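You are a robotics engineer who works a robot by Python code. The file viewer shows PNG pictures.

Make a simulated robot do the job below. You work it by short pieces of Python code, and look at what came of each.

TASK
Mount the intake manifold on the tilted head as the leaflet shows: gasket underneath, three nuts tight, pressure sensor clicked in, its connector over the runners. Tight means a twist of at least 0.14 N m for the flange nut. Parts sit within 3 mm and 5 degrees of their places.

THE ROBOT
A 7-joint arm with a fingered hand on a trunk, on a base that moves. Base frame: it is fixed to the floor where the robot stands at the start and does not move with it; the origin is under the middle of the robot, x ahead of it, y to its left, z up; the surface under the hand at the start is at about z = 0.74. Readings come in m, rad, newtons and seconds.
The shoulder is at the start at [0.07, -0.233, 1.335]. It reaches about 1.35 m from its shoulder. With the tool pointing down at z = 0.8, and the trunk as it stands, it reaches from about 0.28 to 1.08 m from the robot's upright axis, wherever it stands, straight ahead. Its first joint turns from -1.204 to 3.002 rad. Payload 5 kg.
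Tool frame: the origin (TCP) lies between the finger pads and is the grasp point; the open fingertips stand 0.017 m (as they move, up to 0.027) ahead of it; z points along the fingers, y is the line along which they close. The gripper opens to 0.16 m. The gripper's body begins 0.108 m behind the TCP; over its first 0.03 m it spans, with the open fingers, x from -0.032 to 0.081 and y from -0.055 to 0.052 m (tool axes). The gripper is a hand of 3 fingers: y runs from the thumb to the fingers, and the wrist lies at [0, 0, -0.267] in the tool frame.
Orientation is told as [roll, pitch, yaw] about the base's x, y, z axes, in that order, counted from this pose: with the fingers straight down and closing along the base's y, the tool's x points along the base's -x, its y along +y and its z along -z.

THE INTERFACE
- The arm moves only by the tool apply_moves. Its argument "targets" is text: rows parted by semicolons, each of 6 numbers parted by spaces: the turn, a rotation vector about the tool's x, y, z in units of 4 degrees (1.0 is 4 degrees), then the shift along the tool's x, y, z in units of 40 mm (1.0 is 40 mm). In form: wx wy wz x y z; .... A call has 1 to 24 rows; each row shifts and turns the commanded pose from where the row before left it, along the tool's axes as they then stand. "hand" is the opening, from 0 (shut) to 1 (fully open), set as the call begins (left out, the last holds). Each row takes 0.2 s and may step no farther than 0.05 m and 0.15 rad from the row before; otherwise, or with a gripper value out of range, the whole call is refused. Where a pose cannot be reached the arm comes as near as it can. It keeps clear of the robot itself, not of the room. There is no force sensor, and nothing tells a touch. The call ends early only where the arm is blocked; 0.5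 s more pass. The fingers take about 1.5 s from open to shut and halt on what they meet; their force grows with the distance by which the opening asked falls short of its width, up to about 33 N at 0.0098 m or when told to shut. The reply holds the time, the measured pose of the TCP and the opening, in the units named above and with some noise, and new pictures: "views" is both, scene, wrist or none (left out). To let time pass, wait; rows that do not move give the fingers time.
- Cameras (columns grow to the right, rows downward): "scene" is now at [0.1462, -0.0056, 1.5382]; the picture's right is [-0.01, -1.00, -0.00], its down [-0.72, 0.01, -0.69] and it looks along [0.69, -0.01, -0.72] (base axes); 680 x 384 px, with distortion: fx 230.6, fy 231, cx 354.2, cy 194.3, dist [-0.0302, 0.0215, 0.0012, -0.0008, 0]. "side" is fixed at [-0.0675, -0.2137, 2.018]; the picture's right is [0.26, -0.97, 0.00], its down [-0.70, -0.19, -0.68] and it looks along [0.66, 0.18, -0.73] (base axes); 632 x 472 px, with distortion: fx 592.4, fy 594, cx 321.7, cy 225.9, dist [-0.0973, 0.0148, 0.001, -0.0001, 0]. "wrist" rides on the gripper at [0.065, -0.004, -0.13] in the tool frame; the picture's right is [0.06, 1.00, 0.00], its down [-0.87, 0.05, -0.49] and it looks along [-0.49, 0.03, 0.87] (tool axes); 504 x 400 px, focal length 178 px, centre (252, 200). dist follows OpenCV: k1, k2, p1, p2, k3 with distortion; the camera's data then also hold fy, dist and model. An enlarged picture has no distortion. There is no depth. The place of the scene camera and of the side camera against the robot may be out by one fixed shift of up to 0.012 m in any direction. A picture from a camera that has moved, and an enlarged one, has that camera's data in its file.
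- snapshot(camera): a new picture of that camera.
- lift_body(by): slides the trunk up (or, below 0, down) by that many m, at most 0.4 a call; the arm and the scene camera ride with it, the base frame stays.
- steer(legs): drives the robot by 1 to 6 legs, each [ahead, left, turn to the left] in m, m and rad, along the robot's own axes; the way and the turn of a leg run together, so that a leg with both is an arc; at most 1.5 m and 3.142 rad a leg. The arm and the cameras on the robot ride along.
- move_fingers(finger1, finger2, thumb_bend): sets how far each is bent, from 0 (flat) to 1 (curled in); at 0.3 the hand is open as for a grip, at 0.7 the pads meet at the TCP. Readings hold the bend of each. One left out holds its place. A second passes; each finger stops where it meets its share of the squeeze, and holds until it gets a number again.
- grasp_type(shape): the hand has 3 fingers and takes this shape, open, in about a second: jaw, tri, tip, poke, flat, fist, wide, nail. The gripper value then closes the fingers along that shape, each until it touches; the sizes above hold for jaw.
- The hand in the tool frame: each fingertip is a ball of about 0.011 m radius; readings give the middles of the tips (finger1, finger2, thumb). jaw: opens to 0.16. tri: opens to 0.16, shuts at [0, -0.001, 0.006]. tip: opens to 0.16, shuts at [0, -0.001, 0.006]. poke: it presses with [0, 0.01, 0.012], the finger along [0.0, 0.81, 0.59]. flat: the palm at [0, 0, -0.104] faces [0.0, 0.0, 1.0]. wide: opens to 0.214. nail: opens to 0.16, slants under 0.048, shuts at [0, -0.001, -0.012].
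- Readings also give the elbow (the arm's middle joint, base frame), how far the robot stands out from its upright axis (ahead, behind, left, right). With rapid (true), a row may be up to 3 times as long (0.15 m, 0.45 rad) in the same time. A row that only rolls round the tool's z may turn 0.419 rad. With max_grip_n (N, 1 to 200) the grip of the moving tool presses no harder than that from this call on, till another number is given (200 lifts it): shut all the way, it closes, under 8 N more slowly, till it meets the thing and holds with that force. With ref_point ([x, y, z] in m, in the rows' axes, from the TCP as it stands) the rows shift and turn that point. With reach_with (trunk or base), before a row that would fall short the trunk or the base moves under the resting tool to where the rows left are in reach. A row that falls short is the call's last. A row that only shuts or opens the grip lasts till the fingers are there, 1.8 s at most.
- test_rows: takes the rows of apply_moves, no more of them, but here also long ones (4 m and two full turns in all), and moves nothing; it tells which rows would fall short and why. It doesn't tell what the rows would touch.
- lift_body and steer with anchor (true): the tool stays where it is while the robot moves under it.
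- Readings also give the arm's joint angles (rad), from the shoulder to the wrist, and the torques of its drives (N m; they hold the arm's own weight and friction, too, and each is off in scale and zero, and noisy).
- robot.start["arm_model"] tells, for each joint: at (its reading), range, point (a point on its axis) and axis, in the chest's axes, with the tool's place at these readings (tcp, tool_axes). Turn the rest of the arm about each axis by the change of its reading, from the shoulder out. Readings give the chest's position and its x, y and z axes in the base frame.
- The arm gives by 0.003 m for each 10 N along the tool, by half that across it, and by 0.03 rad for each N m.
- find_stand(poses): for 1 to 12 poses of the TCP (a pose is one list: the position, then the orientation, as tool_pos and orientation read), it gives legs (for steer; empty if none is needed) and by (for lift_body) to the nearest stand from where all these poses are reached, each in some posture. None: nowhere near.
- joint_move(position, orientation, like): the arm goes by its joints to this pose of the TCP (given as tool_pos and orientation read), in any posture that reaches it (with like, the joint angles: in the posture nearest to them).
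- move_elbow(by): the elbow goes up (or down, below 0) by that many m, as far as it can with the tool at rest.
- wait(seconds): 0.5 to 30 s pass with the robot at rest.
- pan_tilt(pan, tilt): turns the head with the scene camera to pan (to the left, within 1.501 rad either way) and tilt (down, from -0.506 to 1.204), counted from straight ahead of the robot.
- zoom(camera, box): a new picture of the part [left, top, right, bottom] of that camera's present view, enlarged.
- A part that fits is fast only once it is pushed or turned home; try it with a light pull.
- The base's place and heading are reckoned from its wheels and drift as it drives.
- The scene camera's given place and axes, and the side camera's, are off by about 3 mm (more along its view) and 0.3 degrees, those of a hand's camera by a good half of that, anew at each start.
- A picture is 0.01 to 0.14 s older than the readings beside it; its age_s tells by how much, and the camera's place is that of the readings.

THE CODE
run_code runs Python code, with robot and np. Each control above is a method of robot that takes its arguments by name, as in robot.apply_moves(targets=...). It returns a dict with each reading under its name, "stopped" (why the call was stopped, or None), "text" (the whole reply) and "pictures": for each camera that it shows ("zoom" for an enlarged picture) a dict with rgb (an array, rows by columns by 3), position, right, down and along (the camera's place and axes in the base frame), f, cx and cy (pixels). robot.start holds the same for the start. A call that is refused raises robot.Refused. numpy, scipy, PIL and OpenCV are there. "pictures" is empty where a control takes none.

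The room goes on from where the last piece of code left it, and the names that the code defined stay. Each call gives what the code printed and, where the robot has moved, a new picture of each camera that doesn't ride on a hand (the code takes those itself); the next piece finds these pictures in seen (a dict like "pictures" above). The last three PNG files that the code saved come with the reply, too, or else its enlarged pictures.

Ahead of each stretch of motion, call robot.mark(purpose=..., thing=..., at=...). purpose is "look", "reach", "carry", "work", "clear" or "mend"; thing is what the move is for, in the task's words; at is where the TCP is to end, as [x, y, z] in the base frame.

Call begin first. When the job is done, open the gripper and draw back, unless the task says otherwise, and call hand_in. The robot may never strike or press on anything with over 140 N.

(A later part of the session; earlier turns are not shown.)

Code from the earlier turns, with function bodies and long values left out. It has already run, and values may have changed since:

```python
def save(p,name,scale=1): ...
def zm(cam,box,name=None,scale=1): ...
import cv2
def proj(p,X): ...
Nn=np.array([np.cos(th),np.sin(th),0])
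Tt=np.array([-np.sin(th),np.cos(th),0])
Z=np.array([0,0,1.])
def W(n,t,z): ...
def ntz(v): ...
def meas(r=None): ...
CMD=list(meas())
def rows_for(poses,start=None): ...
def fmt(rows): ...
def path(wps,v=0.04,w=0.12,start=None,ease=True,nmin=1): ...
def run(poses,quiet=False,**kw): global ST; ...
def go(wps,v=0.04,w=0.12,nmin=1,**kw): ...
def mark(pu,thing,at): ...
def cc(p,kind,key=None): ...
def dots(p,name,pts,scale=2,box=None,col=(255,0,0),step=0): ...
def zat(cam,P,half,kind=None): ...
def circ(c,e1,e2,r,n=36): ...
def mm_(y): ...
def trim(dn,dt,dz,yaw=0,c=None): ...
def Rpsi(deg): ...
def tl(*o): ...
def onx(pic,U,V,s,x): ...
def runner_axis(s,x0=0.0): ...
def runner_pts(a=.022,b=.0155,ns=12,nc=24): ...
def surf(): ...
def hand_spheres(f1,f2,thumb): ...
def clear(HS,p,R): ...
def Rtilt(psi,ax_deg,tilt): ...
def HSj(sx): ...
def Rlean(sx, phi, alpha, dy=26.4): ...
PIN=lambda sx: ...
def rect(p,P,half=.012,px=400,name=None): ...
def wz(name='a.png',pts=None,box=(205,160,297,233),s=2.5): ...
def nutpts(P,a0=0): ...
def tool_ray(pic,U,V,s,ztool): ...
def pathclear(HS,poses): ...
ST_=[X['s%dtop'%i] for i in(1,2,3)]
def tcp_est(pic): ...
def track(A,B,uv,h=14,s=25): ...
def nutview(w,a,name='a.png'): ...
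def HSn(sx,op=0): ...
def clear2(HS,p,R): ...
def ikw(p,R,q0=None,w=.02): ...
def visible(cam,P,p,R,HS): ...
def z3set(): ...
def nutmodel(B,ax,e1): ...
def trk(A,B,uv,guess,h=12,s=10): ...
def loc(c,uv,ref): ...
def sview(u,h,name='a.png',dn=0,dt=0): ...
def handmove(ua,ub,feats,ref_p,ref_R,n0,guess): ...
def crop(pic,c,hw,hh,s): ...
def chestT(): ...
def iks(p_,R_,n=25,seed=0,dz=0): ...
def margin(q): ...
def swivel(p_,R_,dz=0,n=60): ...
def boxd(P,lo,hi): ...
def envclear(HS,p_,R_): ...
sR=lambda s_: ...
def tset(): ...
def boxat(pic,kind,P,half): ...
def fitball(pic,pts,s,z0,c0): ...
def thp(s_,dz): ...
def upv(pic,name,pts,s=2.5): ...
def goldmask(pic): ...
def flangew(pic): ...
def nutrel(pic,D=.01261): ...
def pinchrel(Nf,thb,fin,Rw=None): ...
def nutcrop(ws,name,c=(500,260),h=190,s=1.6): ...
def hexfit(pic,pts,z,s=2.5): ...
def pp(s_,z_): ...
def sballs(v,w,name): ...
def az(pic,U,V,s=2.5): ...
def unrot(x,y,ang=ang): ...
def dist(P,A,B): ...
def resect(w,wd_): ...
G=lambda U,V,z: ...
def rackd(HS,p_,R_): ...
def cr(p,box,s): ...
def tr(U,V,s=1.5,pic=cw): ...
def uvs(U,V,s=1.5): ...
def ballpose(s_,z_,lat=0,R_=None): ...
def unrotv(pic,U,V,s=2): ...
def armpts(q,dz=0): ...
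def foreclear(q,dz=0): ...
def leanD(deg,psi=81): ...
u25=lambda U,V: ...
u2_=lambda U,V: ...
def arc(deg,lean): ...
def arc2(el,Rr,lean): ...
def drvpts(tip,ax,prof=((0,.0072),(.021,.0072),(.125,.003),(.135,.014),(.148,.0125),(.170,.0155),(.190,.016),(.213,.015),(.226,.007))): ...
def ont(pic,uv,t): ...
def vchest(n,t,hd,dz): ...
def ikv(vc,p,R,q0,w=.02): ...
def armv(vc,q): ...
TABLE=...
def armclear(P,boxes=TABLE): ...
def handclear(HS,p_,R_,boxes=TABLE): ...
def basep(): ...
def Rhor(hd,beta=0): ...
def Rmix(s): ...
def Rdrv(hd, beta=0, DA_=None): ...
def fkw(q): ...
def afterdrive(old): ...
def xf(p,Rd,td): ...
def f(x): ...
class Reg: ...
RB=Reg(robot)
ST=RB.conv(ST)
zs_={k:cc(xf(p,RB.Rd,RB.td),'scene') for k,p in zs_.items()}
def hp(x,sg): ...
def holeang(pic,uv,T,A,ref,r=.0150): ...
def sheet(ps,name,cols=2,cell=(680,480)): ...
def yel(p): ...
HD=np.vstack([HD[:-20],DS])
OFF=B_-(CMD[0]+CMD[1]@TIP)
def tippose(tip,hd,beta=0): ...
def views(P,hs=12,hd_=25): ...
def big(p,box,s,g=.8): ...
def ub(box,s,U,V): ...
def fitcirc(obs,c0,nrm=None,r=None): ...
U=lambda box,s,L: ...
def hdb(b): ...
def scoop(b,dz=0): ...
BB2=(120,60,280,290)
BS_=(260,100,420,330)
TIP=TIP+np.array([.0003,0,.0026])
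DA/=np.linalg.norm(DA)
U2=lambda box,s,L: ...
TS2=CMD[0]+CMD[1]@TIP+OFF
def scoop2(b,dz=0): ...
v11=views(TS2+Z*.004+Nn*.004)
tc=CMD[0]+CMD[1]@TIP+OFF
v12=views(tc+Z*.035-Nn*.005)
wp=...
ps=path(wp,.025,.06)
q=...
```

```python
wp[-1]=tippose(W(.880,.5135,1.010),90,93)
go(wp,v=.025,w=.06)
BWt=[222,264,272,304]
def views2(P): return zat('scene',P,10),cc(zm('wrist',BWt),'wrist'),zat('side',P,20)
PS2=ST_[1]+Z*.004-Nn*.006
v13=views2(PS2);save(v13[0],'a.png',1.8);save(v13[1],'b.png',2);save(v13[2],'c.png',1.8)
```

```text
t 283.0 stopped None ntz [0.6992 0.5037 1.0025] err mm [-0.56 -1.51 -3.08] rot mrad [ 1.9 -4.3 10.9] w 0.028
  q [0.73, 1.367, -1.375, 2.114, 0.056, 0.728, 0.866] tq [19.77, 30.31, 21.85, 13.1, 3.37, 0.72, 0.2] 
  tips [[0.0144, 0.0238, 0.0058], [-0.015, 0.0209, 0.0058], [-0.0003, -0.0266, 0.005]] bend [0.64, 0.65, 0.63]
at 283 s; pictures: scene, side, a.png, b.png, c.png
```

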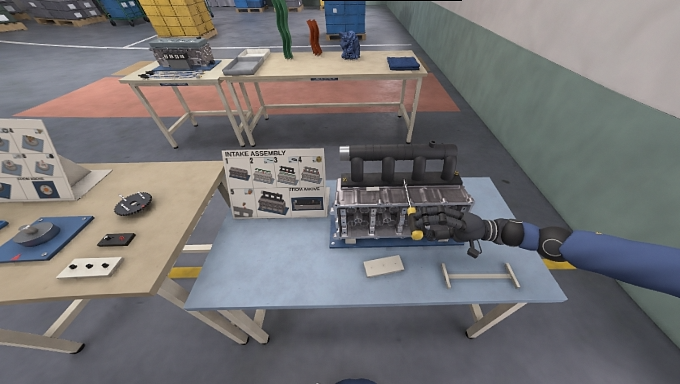

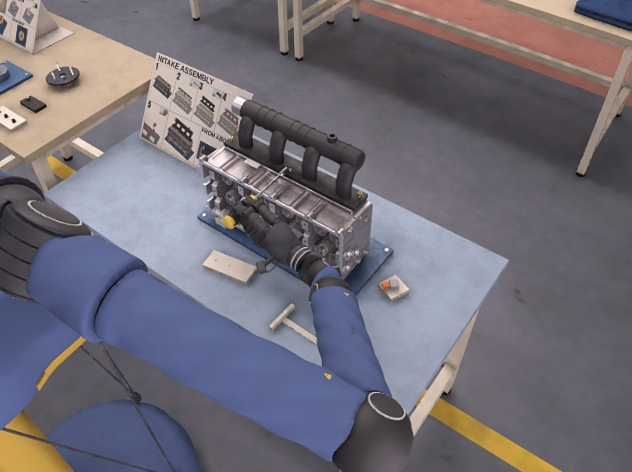

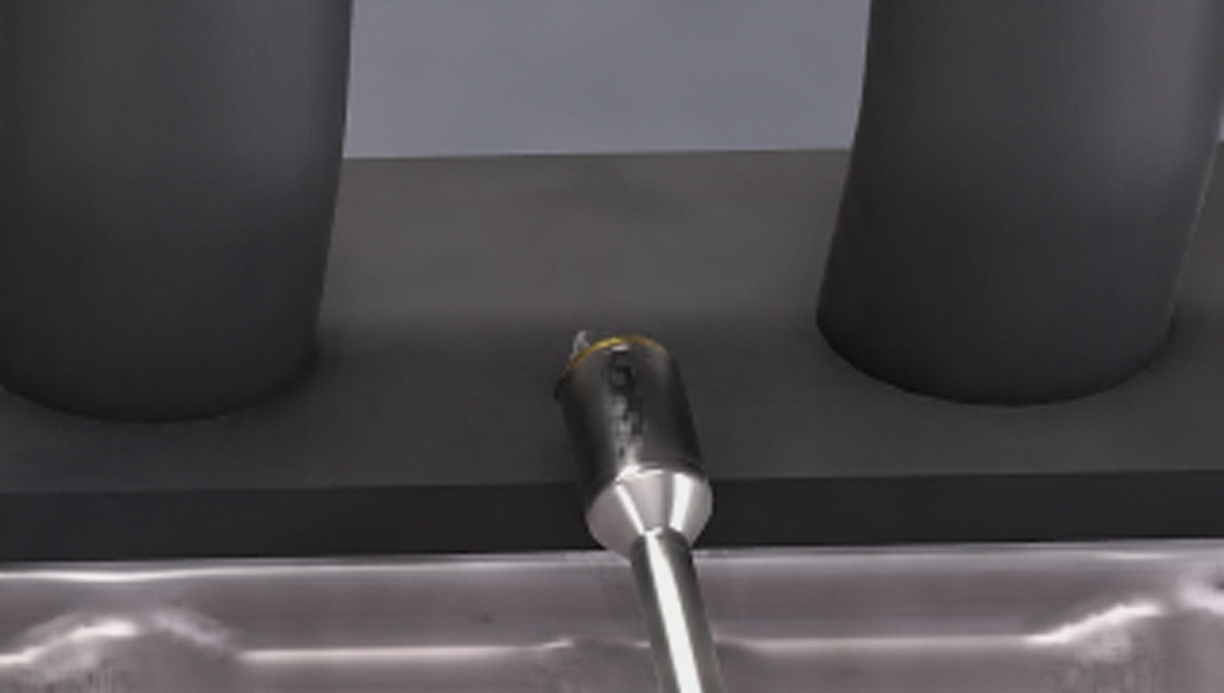

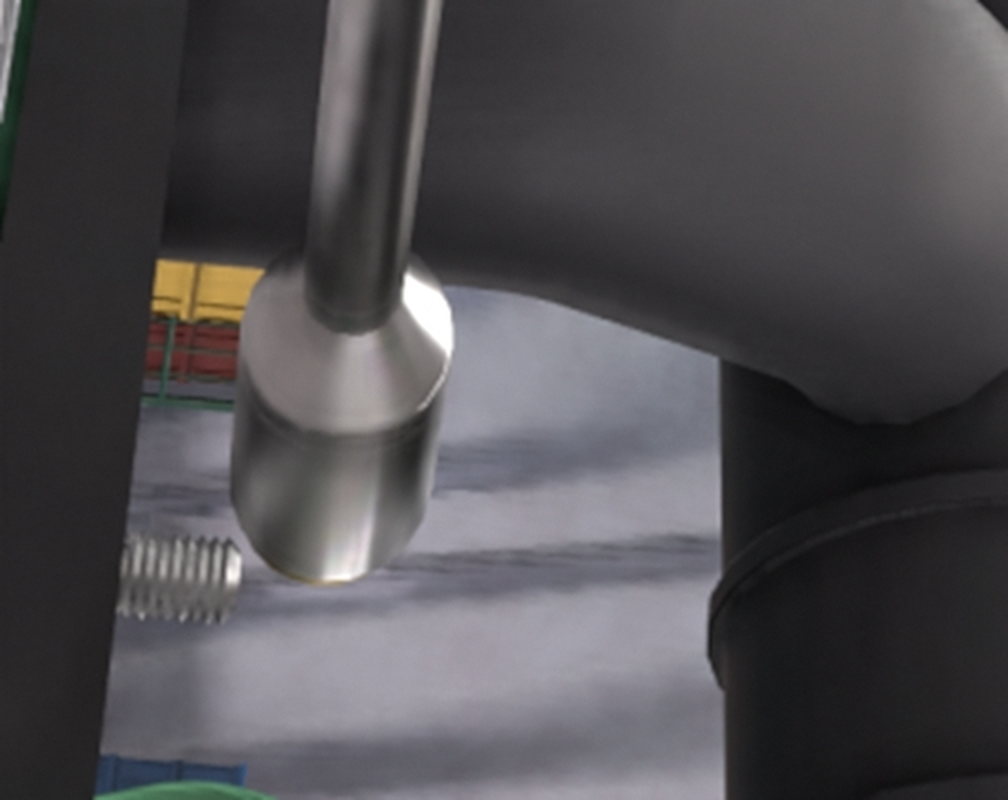

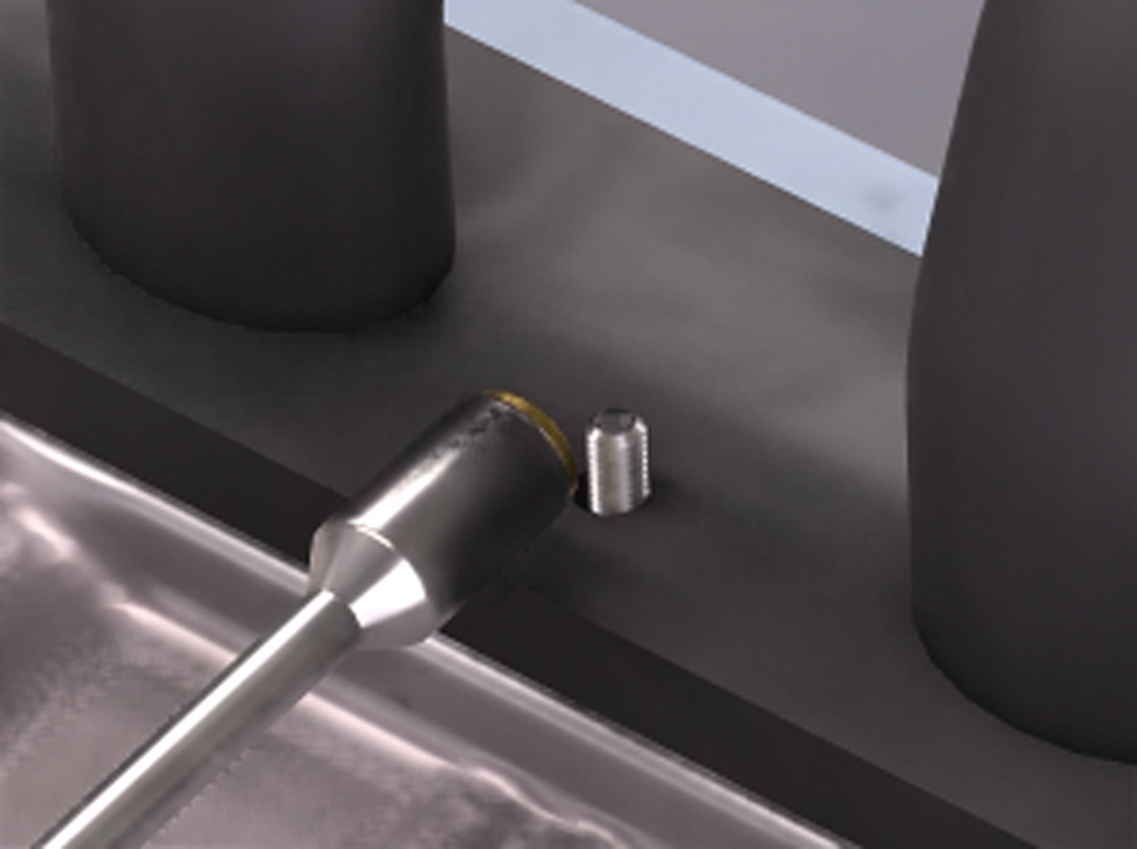

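```python
def recentre(pic,P,uv):
    q=dict(pic);u,v=proj(pic,P);q['cx']=pic['cx']+uv[0]-u;q['cy']=pic['cy']+uv[1]-v;return q
def gr(p): return cv2.GaussianBlur(cv2.cvtColor(p['rgb'],cv2.COLOR_RGB2GRAY).astype('float32'),(0,0),1.2)
def shiftof(A,B,boxes,m=45):
    a,b=gr(A),gr(B);out=[]
    for x0,y0,x1,y1 in boxes:
        X0,Y0=max(0,x0-m),max(0,y0-m);M=cv2.matchTemplate(b[Y0:y1+m,X0:x1+m],a[y0:y1,x0:x1],cv2.TM_CCOEFF_NORMED);_,c,_,(x,y)=cv2.minMaxLoc(M)
        if 0<x<M.shape[1]-1 and 0<y<M.shape[0]-1:
            dx=(M[y,x-1]-M[y,x+1])/(2*(M[y,x-1]-2*M[y,x]+M[y,x+1]));dy=(M[y-1,x]-M[y+1,x])/(2*(M[y-1,x]-2*M[y,x]+M[y+1,x]));out.append((X0+x+dx-x0,Y0+y+dy-y0,c))
    return np.array(out)
sh=shiftof(zs_['s2'],v13[0],[(130,50,240,245),(445,50,560,235)]);print(sh)
SUV=np.array([342,184])+sh[:,:2].mean(0);DUV=np.array(uvs(618,420,1.8));print(SUV*1.8,proj(v13[0],ST_[1])*1.8,proj(v13[2],ST_[1])*1.8,proj(v13[1],ST_[1])*2)
V13=v13
def regv(v,wuv=None):
    s=shiftof(V13[0],v[0],[(120,60,230,240),(435,60,545,230)]) if v is not V13 else np.array([[0,0,1.]])
    if v is not V13: print('scene shift',np.round(s,2).tolist())
    s=s[s[:,2]>.93]
    return recentre(v[0],ST_[1],SUV+(s[:,:2].mean(0) if len(s) else 0)),(recentre(v[1],ST_[1],wuv) if wuv is not None else None),recentre(v[2],ST_[1],DUV)
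def Us(L,s): return [uvs(u,v,s) for u,v in L]
r13=regv(v13,uvs(241,581,2));ax=CMD[1]@DA
obs=[(r13[0],Us([(587,510),(600,482),(625,467),(660,463),(695,475),(712,500)],1.8)),(r13[2],Us([(310,560),(318,527),(345,515),(385,535),(418,570),(435,615),(425,640)],1.8)),(r13[1],Us([(238,335),(255,395),(300,428),(350,434),(410,415),(445,370),(453,320),(430,268),(265,272)],2))]
c,r,e=fitcirc(obs,ST_[1]-Nn*.04,ax,.0075);F=c+ax*.0238;print('face-stud',np.round(ntz(F-ST_[1])*1e3,2),e,'cmd tip',np.round(ntz(CMD[0]+CMD[1]@TIP+OFF-ST_[1])*1e3,2),ntz(ax))
def sockpts(F,ax):
    e1=np.cross(ax,Tt);e1/=np.linalg.norm(e1);e2=np.cross(ax,e1);return circ(F,e1,e2,.0066,24)+circ(F-ax*.0238,e1,e2,.0075,24)+circ(ST_[1],Nn,Tt,.0022,10)
for pic,nm_,s in zip(r13,('a.png','b.png','c.png'),(1.8,2,1.8)): dots(pic,nm_,sockpts(F,ax),s)
```

```text
[[-11.4537   4.5688   0.9892]
 [-10.9307   4.4358   0.997 ]]
[595.454  339.3042] [600.1971 336.5484] [609.8029 425.4451] [260.1653 547.076 ]
face-stud [-11.91   1.     5.76] 0.41681163387515197 cmd tip [-16.84  -2.07   4.88] [ 0.9986 -0.      0.0523]
at 283 s; pictures: a.png, b.png, c.png
```

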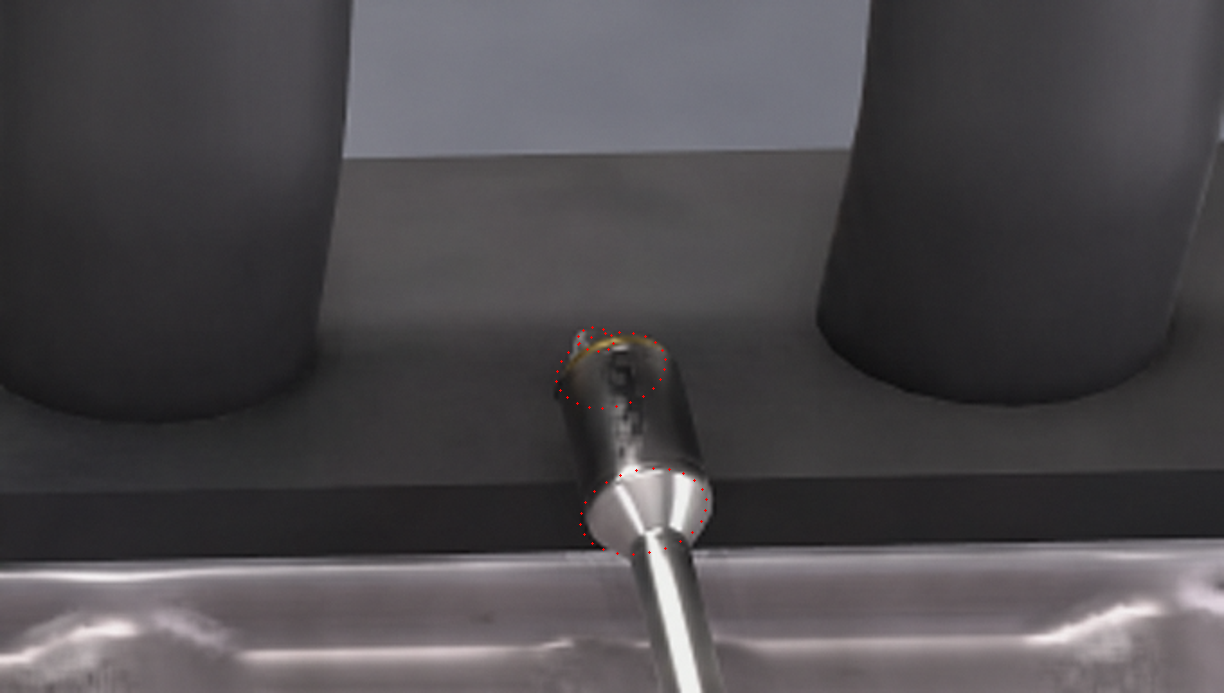

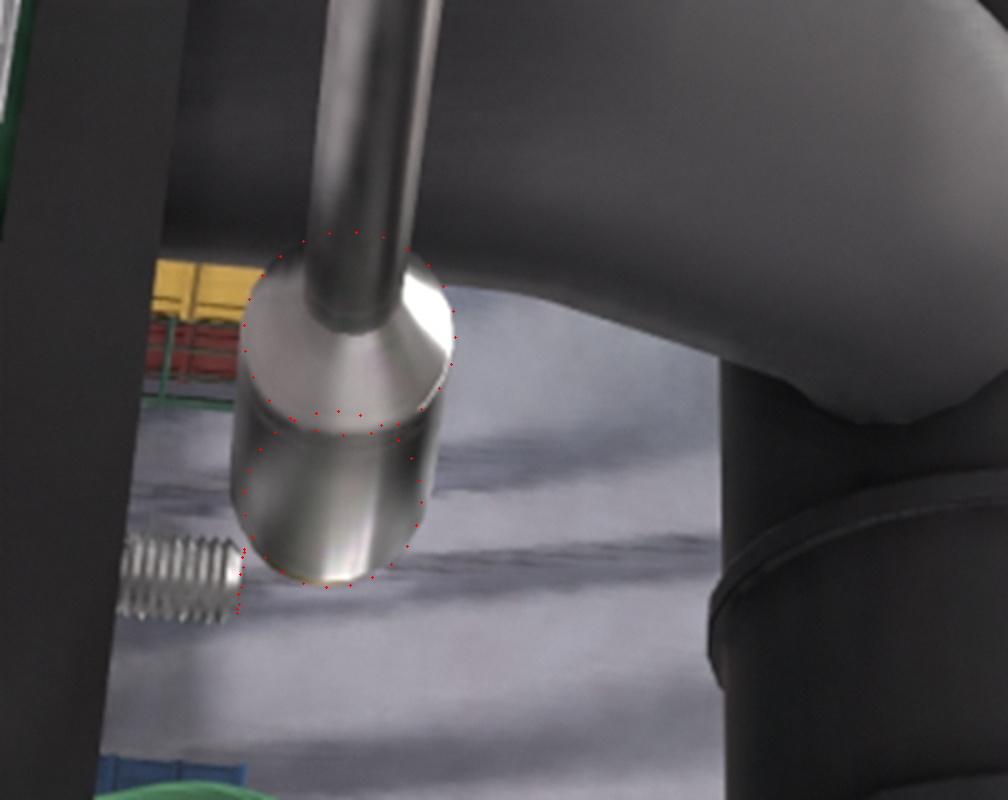

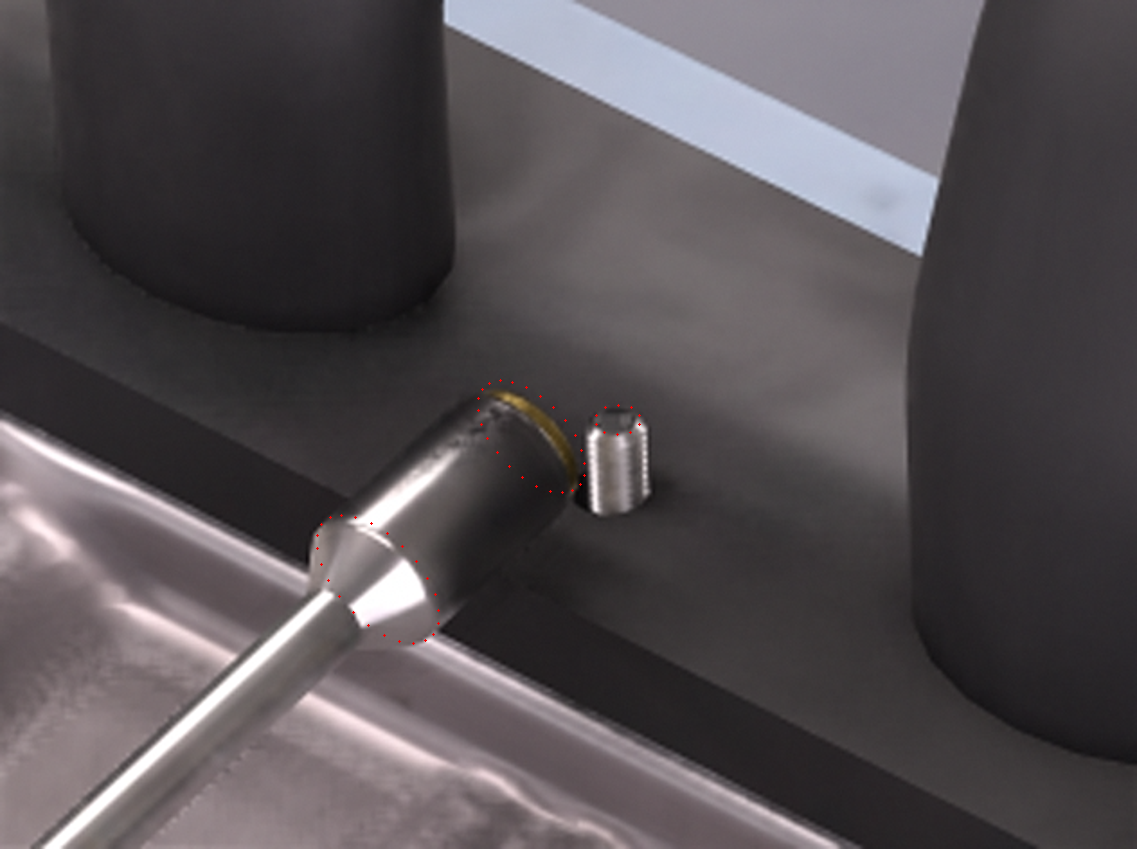

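```python
import inspect
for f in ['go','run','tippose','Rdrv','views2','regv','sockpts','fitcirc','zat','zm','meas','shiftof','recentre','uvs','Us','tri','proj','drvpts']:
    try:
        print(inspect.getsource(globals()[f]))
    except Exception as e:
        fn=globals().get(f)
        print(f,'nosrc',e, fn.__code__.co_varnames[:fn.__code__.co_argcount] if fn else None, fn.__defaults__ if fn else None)
print(TIP,DA,OFF,BWt,DUV)
print([ntz(s) for s in ST_])
```

```text
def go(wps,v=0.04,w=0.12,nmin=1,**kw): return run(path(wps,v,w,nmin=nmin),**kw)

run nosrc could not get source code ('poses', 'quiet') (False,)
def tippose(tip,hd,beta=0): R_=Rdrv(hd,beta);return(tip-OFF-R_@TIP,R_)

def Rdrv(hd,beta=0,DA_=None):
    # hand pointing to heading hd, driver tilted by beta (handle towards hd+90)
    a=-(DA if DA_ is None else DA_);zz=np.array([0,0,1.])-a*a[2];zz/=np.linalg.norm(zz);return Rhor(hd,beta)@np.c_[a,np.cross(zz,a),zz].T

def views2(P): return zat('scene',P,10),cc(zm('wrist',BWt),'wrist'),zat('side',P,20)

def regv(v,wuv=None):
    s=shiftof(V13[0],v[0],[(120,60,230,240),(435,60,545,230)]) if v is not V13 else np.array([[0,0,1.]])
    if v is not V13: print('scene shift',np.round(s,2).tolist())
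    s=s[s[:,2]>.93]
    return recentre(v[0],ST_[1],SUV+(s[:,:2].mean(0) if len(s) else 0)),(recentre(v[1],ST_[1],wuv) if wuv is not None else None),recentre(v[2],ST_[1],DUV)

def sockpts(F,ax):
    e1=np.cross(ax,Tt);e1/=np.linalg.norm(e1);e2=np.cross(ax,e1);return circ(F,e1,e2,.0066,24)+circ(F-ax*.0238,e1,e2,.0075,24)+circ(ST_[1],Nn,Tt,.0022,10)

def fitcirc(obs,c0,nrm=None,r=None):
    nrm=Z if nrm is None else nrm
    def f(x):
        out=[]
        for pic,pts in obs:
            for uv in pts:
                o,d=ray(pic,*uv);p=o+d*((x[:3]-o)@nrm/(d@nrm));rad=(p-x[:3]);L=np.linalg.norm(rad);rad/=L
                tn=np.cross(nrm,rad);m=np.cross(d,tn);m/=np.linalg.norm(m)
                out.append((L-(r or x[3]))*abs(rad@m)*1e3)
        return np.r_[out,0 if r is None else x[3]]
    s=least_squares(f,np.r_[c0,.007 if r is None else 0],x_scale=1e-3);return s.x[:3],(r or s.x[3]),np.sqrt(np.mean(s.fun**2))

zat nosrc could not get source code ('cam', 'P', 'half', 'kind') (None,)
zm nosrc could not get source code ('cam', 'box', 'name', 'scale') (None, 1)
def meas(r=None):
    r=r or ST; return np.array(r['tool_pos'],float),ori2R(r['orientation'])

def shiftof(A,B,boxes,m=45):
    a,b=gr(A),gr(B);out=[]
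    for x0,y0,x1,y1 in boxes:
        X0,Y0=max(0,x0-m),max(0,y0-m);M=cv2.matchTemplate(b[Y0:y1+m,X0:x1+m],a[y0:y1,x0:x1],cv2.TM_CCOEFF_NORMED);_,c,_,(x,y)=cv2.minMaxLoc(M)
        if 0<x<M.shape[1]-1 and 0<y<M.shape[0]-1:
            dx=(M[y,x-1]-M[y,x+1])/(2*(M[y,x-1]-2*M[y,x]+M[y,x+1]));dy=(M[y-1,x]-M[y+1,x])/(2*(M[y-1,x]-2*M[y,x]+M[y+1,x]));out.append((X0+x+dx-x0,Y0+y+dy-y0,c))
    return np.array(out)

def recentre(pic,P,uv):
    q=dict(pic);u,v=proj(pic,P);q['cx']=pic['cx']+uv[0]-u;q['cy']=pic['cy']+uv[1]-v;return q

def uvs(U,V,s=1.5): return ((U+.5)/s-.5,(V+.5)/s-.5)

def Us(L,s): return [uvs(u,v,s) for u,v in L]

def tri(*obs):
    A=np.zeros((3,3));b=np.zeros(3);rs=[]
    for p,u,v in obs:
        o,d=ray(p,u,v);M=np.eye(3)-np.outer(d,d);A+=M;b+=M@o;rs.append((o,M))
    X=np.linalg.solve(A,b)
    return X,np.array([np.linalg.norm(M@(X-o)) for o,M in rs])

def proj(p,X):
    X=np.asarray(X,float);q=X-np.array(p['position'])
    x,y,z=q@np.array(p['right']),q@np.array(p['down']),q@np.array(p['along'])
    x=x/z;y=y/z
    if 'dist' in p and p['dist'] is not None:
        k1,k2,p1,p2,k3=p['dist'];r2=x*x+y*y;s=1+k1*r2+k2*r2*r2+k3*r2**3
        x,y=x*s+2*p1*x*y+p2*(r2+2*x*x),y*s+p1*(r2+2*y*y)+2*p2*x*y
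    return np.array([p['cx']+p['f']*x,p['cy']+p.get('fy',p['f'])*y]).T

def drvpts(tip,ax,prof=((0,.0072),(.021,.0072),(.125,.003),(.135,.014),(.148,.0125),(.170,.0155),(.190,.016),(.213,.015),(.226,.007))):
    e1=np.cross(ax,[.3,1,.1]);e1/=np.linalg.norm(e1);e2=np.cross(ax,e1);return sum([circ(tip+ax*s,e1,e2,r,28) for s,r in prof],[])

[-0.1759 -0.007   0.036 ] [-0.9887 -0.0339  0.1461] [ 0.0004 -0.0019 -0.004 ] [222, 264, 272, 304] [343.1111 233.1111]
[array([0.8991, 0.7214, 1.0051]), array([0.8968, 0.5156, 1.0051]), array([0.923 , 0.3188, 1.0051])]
at 283 s; pictures: none, as the robot has not moved
```

```python
print(PS2 if 'PS2' in globals() else None, ntz(PS2))
v14=views2(PS2)
big(v14[0],None,1.8) if False else None
save(v14[0],'a.png') if False else None
import inspect
print([p['rgb'].shape for p in v14])
print(SUV)
```

```text
[1.0153 0.1692 1.0091] [0.8908 0.5156 1.0091]
[(385, 680, 3), (400, 504, 3), (472, 632, 3)]
[330.8078 188.5023]
at 283 s; pictures: 784_zoom.png, 785_zoom.png, 787_zoom.png
```

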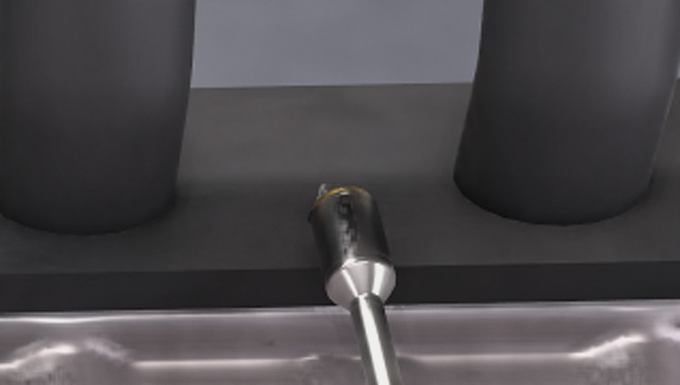

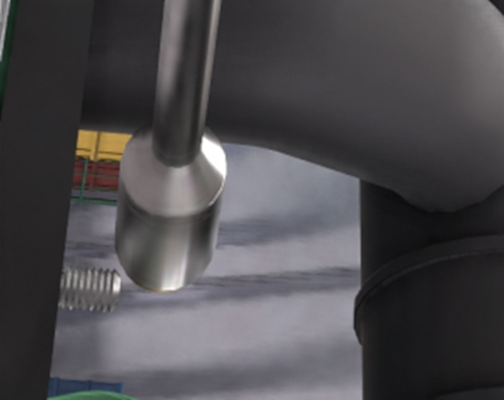

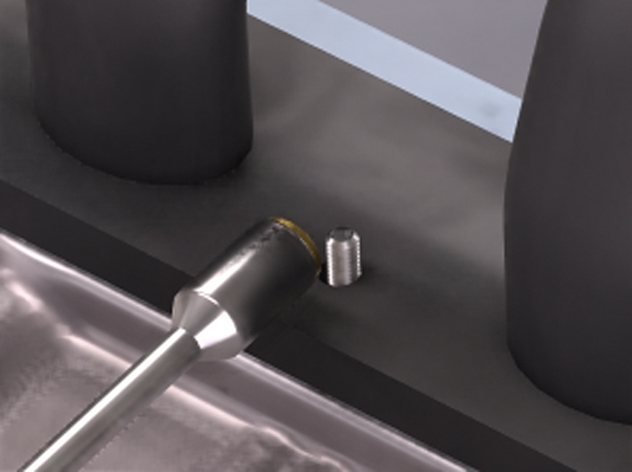

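```python
def NTZ(v): return Nn*v[0]+Tt*v[1]+Z*v[2]
def avec(b): b=np.radians(b);return np.array([np.sin(b),0,-np.cos(b)])
OFFW=np.array([0,2.9,.6]);OFFA=3.0
def facepose(F,b,hd=90):
    return tippose(ST_[1]+NTZ((np.array(F)-(1.5+OFFA)*avec(b)-OFFW)*1e-3),hd,b)
def Fgoal(b,dz=0): r=np.radians(b);return np.array([-3*(1-np.cos(r)),0,-1.2+1.5*np.sin(r)+dz])
print(ntz(facepose((-12.3,.8,5.5),93)[0]),ntz(CMD[0]))
q=np.array(ST['joints']) if 'joints' in ST else None
print([k for k in ST.keys()])
for b in [93,80,60,40,20,0]:
    p,R=facepose(Fgoal(b),b);print(b,ntz(p),handclear(HD[:-20],p,R))
```

```text
[0.6998 0.5052 1.0054] [0.6998 0.5052 1.0056]
['stopped', 'text', 'clock', 'tool_pos', 'orientation', 'width', 'shape', 'bend', 'fingertips', 'joint angles', 'joint torques', 'elbow', "joints allow a turn about the tool's z of", 'trunk travel left (down, up)', 'robot x, y, heading', 'stands out', 'chest position', 'chest axes', 'head pan, tilt', 'pictures']
93 [0.7089 0.5044 1.0002] 48
80 [0.7124 0.5044 1.0417] 62
60 [0.7355 0.5044 1.1014] 89
40 [0.7776 0.5044 1.1497] 81
20 [0.8336 0.5044 1.1809] 61
0 [0.8968 0.5044 1.1912] 49
at 283 s; pictures: none, as the robot has not moved
```

```python
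mark('carry','flange nut to the middle stud',facepose(Fgoal(0),0)[0])
wps=[facepose((-7,0,1.5),92),facepose((-3.8,0,.4),88),facepose(Fgoal(78)+[-.5,0,0],78)]
r=go(wps,v=.012,w=.06)
v15=views2(PS2)
save(v15[0],'a.png',1.8);save(v15[1],'b.png',2);save(v15[2],'c.png',1.8)
print(ST['joint angles'],ST['width'])
```

```text
t 284.7 stopped None ntz [0.7124 0.5043 1.0452] err mm [-0.89 -0.15 -2.76] rot mrad [ 4.5 -3.6  5.5] w 0.028
  q [0.768, 1.396, -1.311, 2.155, -0.007, 0.688, 1.185] tq [17.89, 29.87, 22.95, 14.06, 3.67, 0.47, 0.24] 
  tips [[0.0144, 0.0238, 0.0058], [-0.015, 0.0209, 0.0058], [-0.0003, -0.0266, 0.005]] bend [0.64, 0.65, 0.63]
[0.768, 1.396, -1.311, 2.155, -0.007, 0.688, 1.185] 0.028
at 285 s; pictures: scene, side, a.png, b.png, c.png
```

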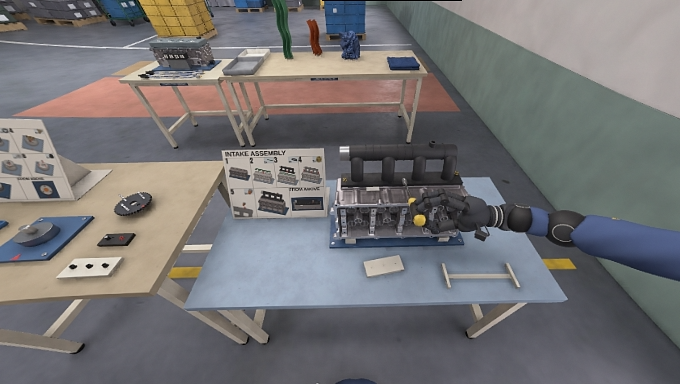

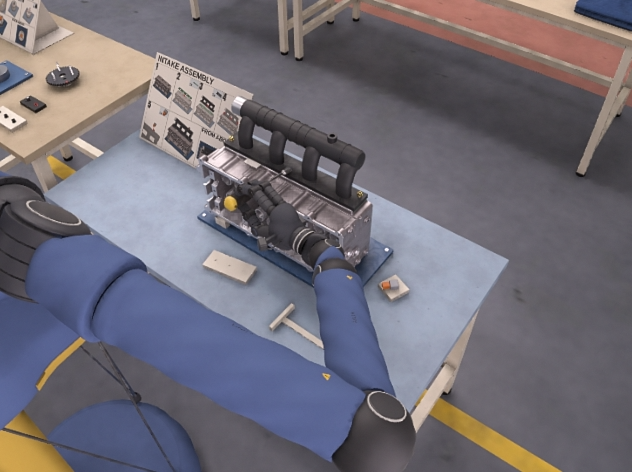

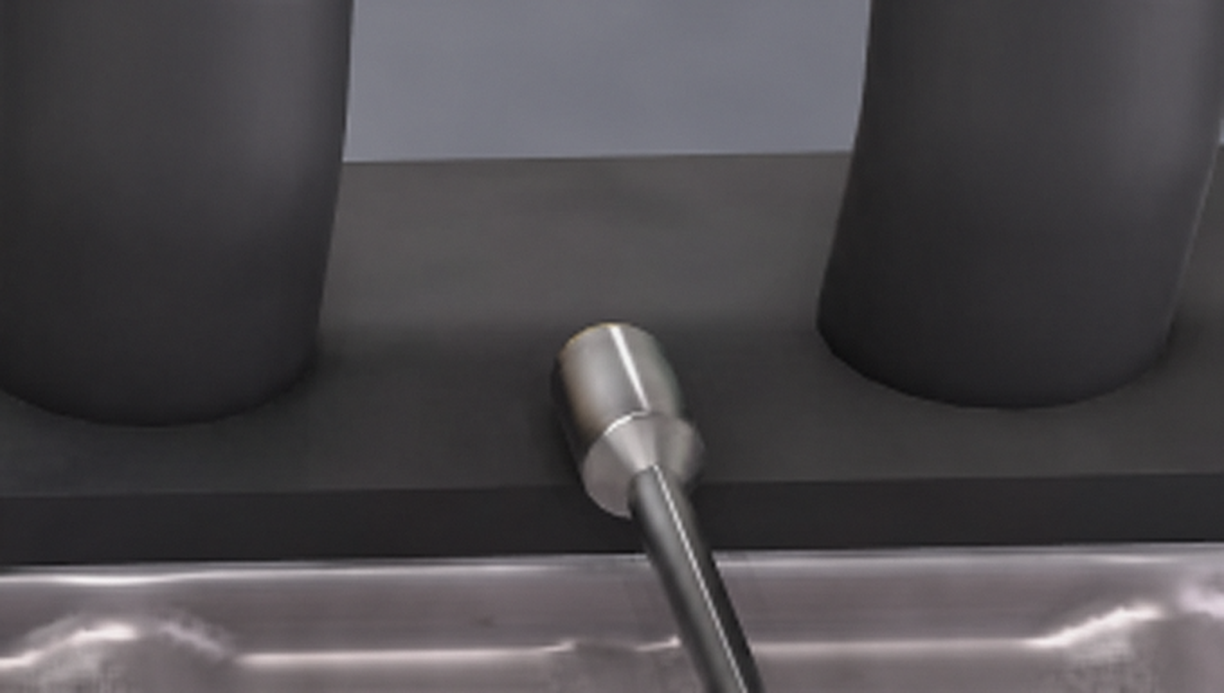

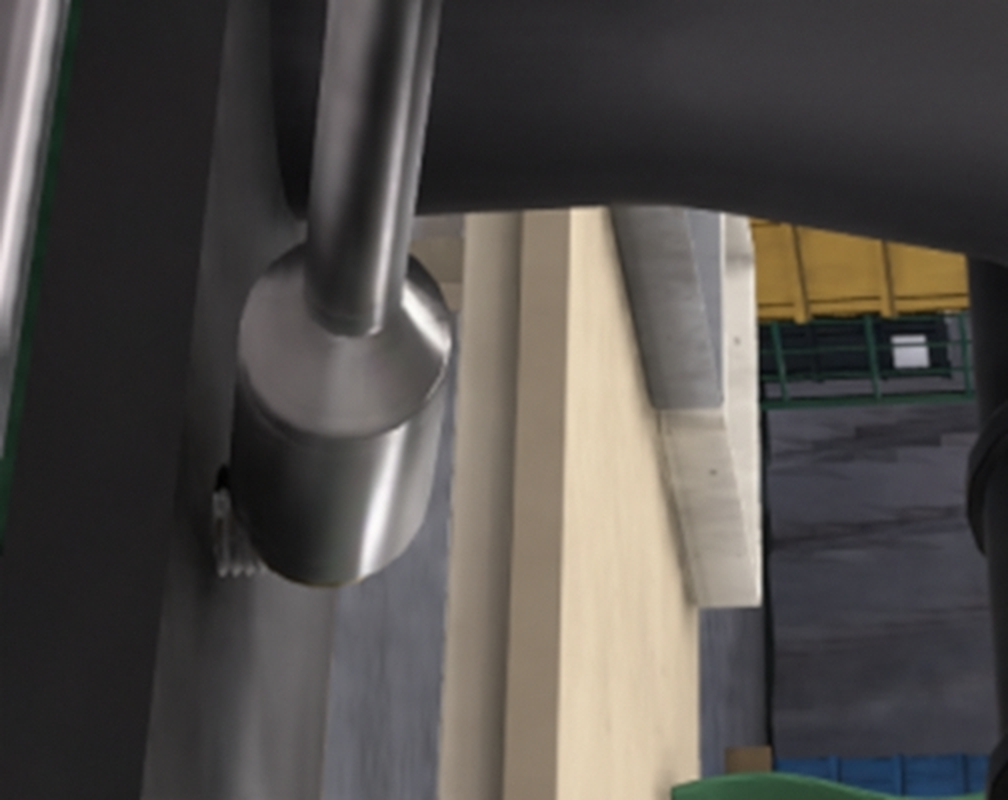

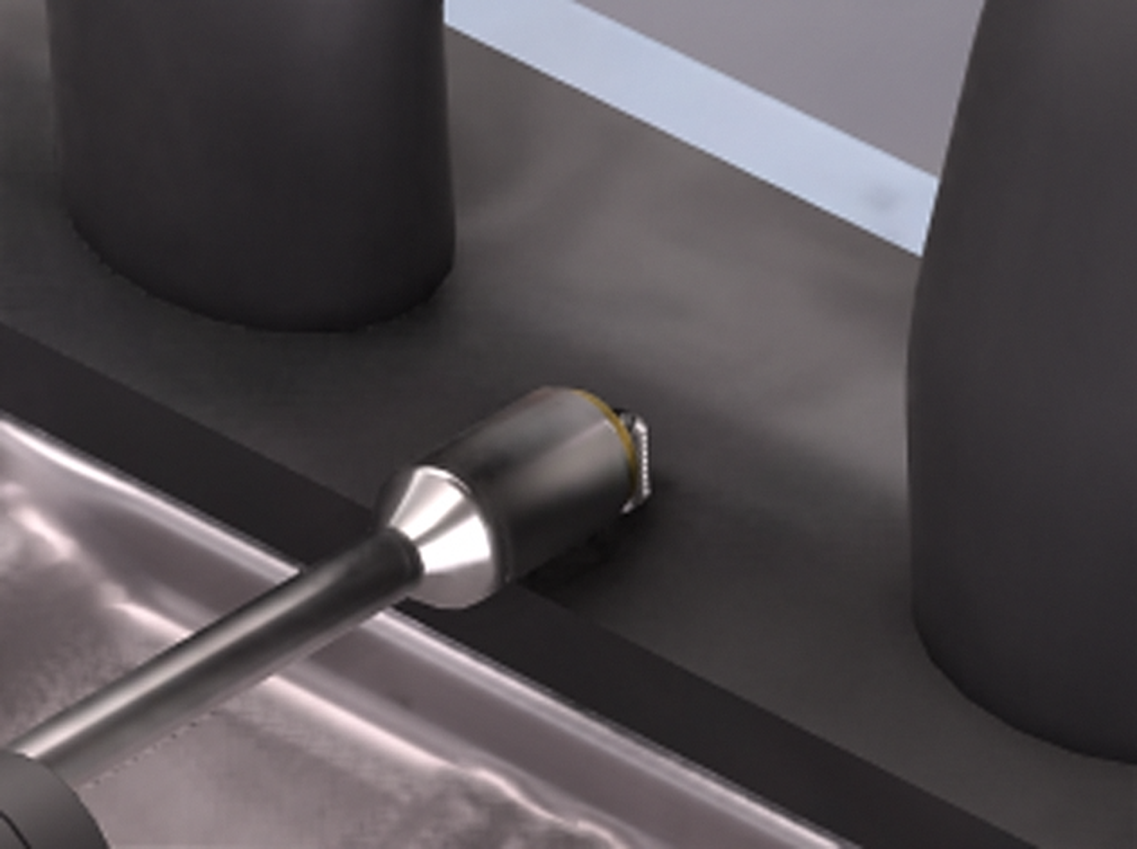

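```python
def axnow():
    p,R=meas();return R@DA
def ovl(v,F,ax=None,wuv=None,quiet=False):
    a,w,s=regv(v,wuv);ax=axnow() if ax is None else ax
    Fw=ST_[1]+NTZ(np.array(F)*1e-3);pts=sockpts(Fw,ax)
    e1=np.cross(ax,Tt);e1/=np.linalg.norm(e1);e2=np.cross(ax,e1)
    pts=pts+circ(Fw-ax*.0015,e1,e2,.0072,16)+circ(ST_[1]-Z*.0101,Nn,Tt,.003,10)
    dots(a,'a.png',pts,4,(240,100,440,320));dots(s,'c.png',pts,4,(190,160,420,360))
    if w is not None: dots(w,'b.png',pts,4,(60,80,300,330))
    return a,w,s
print(ntz(axnow()))
a_,w_,s_=ovl(v15,Fgoal(78)+[-.5,0,0])
```

```text
[ 0.9789  0.0063 -0.2044]
scene shift [[0.26, 1.97, 1.0], [0.14, 1.88, 1.0]]
at 285 s; pictures: a.png, c.png
```

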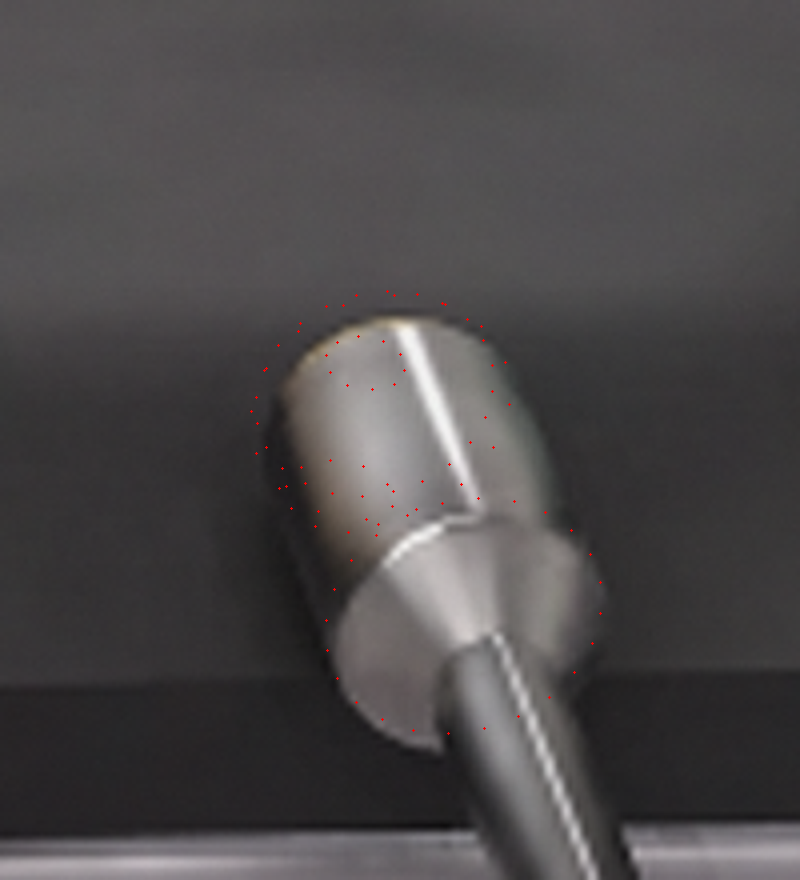

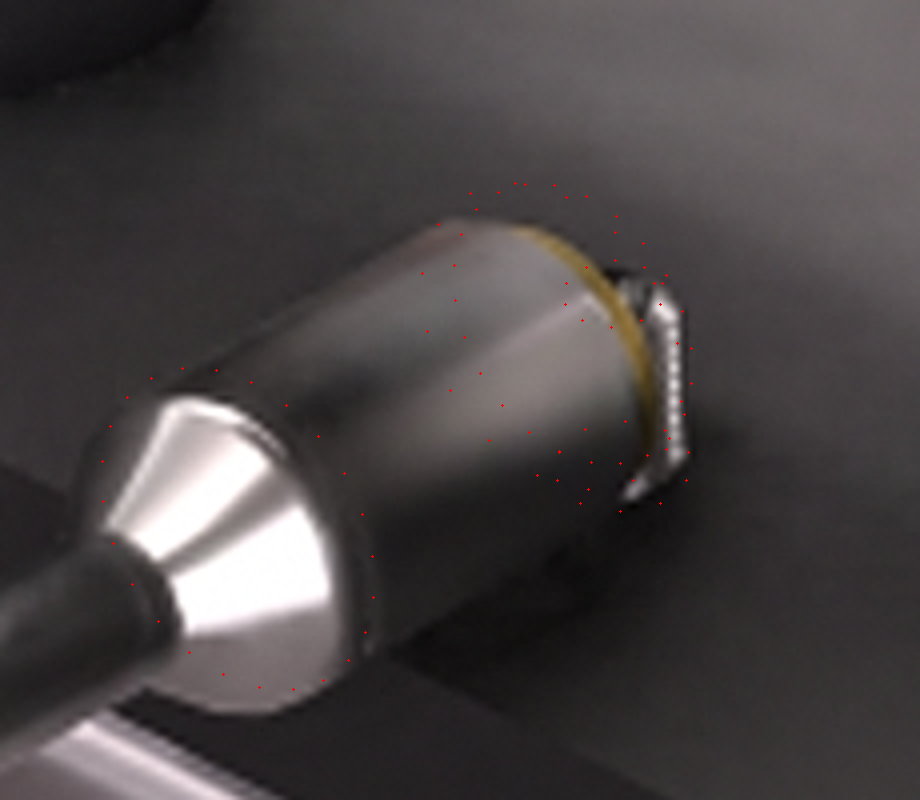

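```python
def fromshift(F,obs,s=4):
    Fw=ST_[1]+NTZ(np.array(F)*1e-3);A=[];b=[]
    for pic,du,dv in obs:
        J=np.array([(proj(pic,Fw+e*1e-3)-proj(pic,Fw)) for e in (Nn,Tt,Z)]).T
        k=1/np.linalg.norm(J,2)
        if du is not None:A.append(J[0]*k);b.append(du/s*k)
        if dv is not None:A.append(J[1]*k);b.append(dv/s*k)
    A=np.array(A);b=np.array(b);x=np.linalg.lstsq(A,b,rcond=None)[0]
    print('dF',x.round(2),'res',(A@x-b).round(2),'sv',np.linalg.svd(A)[1].round(2));return np.array(F)+x
F15=fromshift(Fgoal(78)+[-.5,0,0],[(a_,5,19),(s_,-20,28)]);print(F15)
# wrist view: stud base from unregistered camera
w=v15[1];print(proj(w,ST_[1]),proj(w,ST_[1]-Z*.0101))
big(w,(80,180,240,320),6).save('b.png')
```

```text
dF [-1.48 -0.1  -0.31] res [ 0.03  0.17  0.05 -0.16] sv [1.4  1.32 0.51]
[-4.36   -0.1008 -0.0453]
[178.3352 254.671 ] [112.3433 257.4183]
at 285 s; pictures: b.png
```

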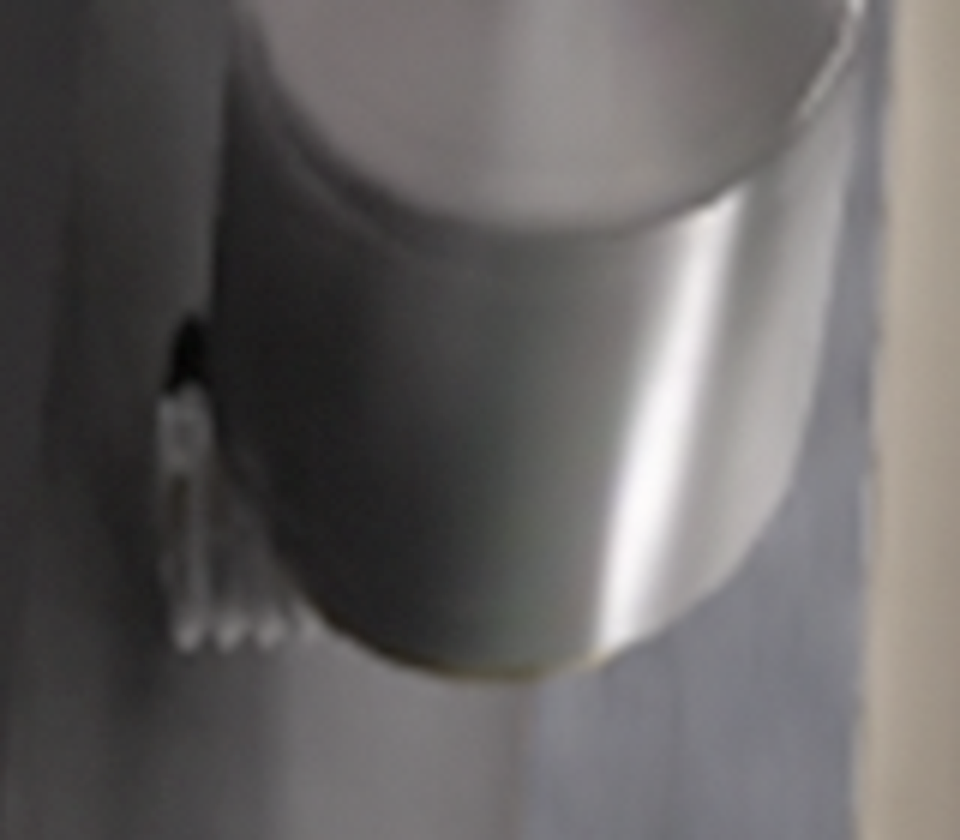

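```python
OFFW=np.array([-1.2,2.85,.4])
wps=[facepose(Fgoal(b),b) for b in (72,65,58)]
r=go(wps,v=.025,w=.09)
v16=views2(PS2)
a_,w_,s_=ovl(v16,Fgoal(58));save(v16[1],'b.png',2);print(Fgoal(58))
```

```text
t 286.2 stopped None ntz [0.7405 0.5044 1.1062] err mm [ 0.29 -0.07 -0.84] rot mrad [-1.7 -1.5  6.2] w 0.028
  q [0.89, 1.401, -1.257, 2.168, -0.115, 0.675, 1.637] tq [21.07, 25.2, 23.28, 10.37, 3.57, 0.37, 0.37] 
  tips [[0.0144, 0.0238, 0.0058], [-0.015, 0.0209, 0.0058], [-0.0003, -0.0266, 0.005]] bend [0.64, 0.65, 0.63]
scene shift [[0.27, 1.62, 0.99], [-1.3, -0.99, 0.86]]
[-1.4102  0.      0.0721]
at 286 s; pictures: scene, side, a.png, c.png, b.png
```

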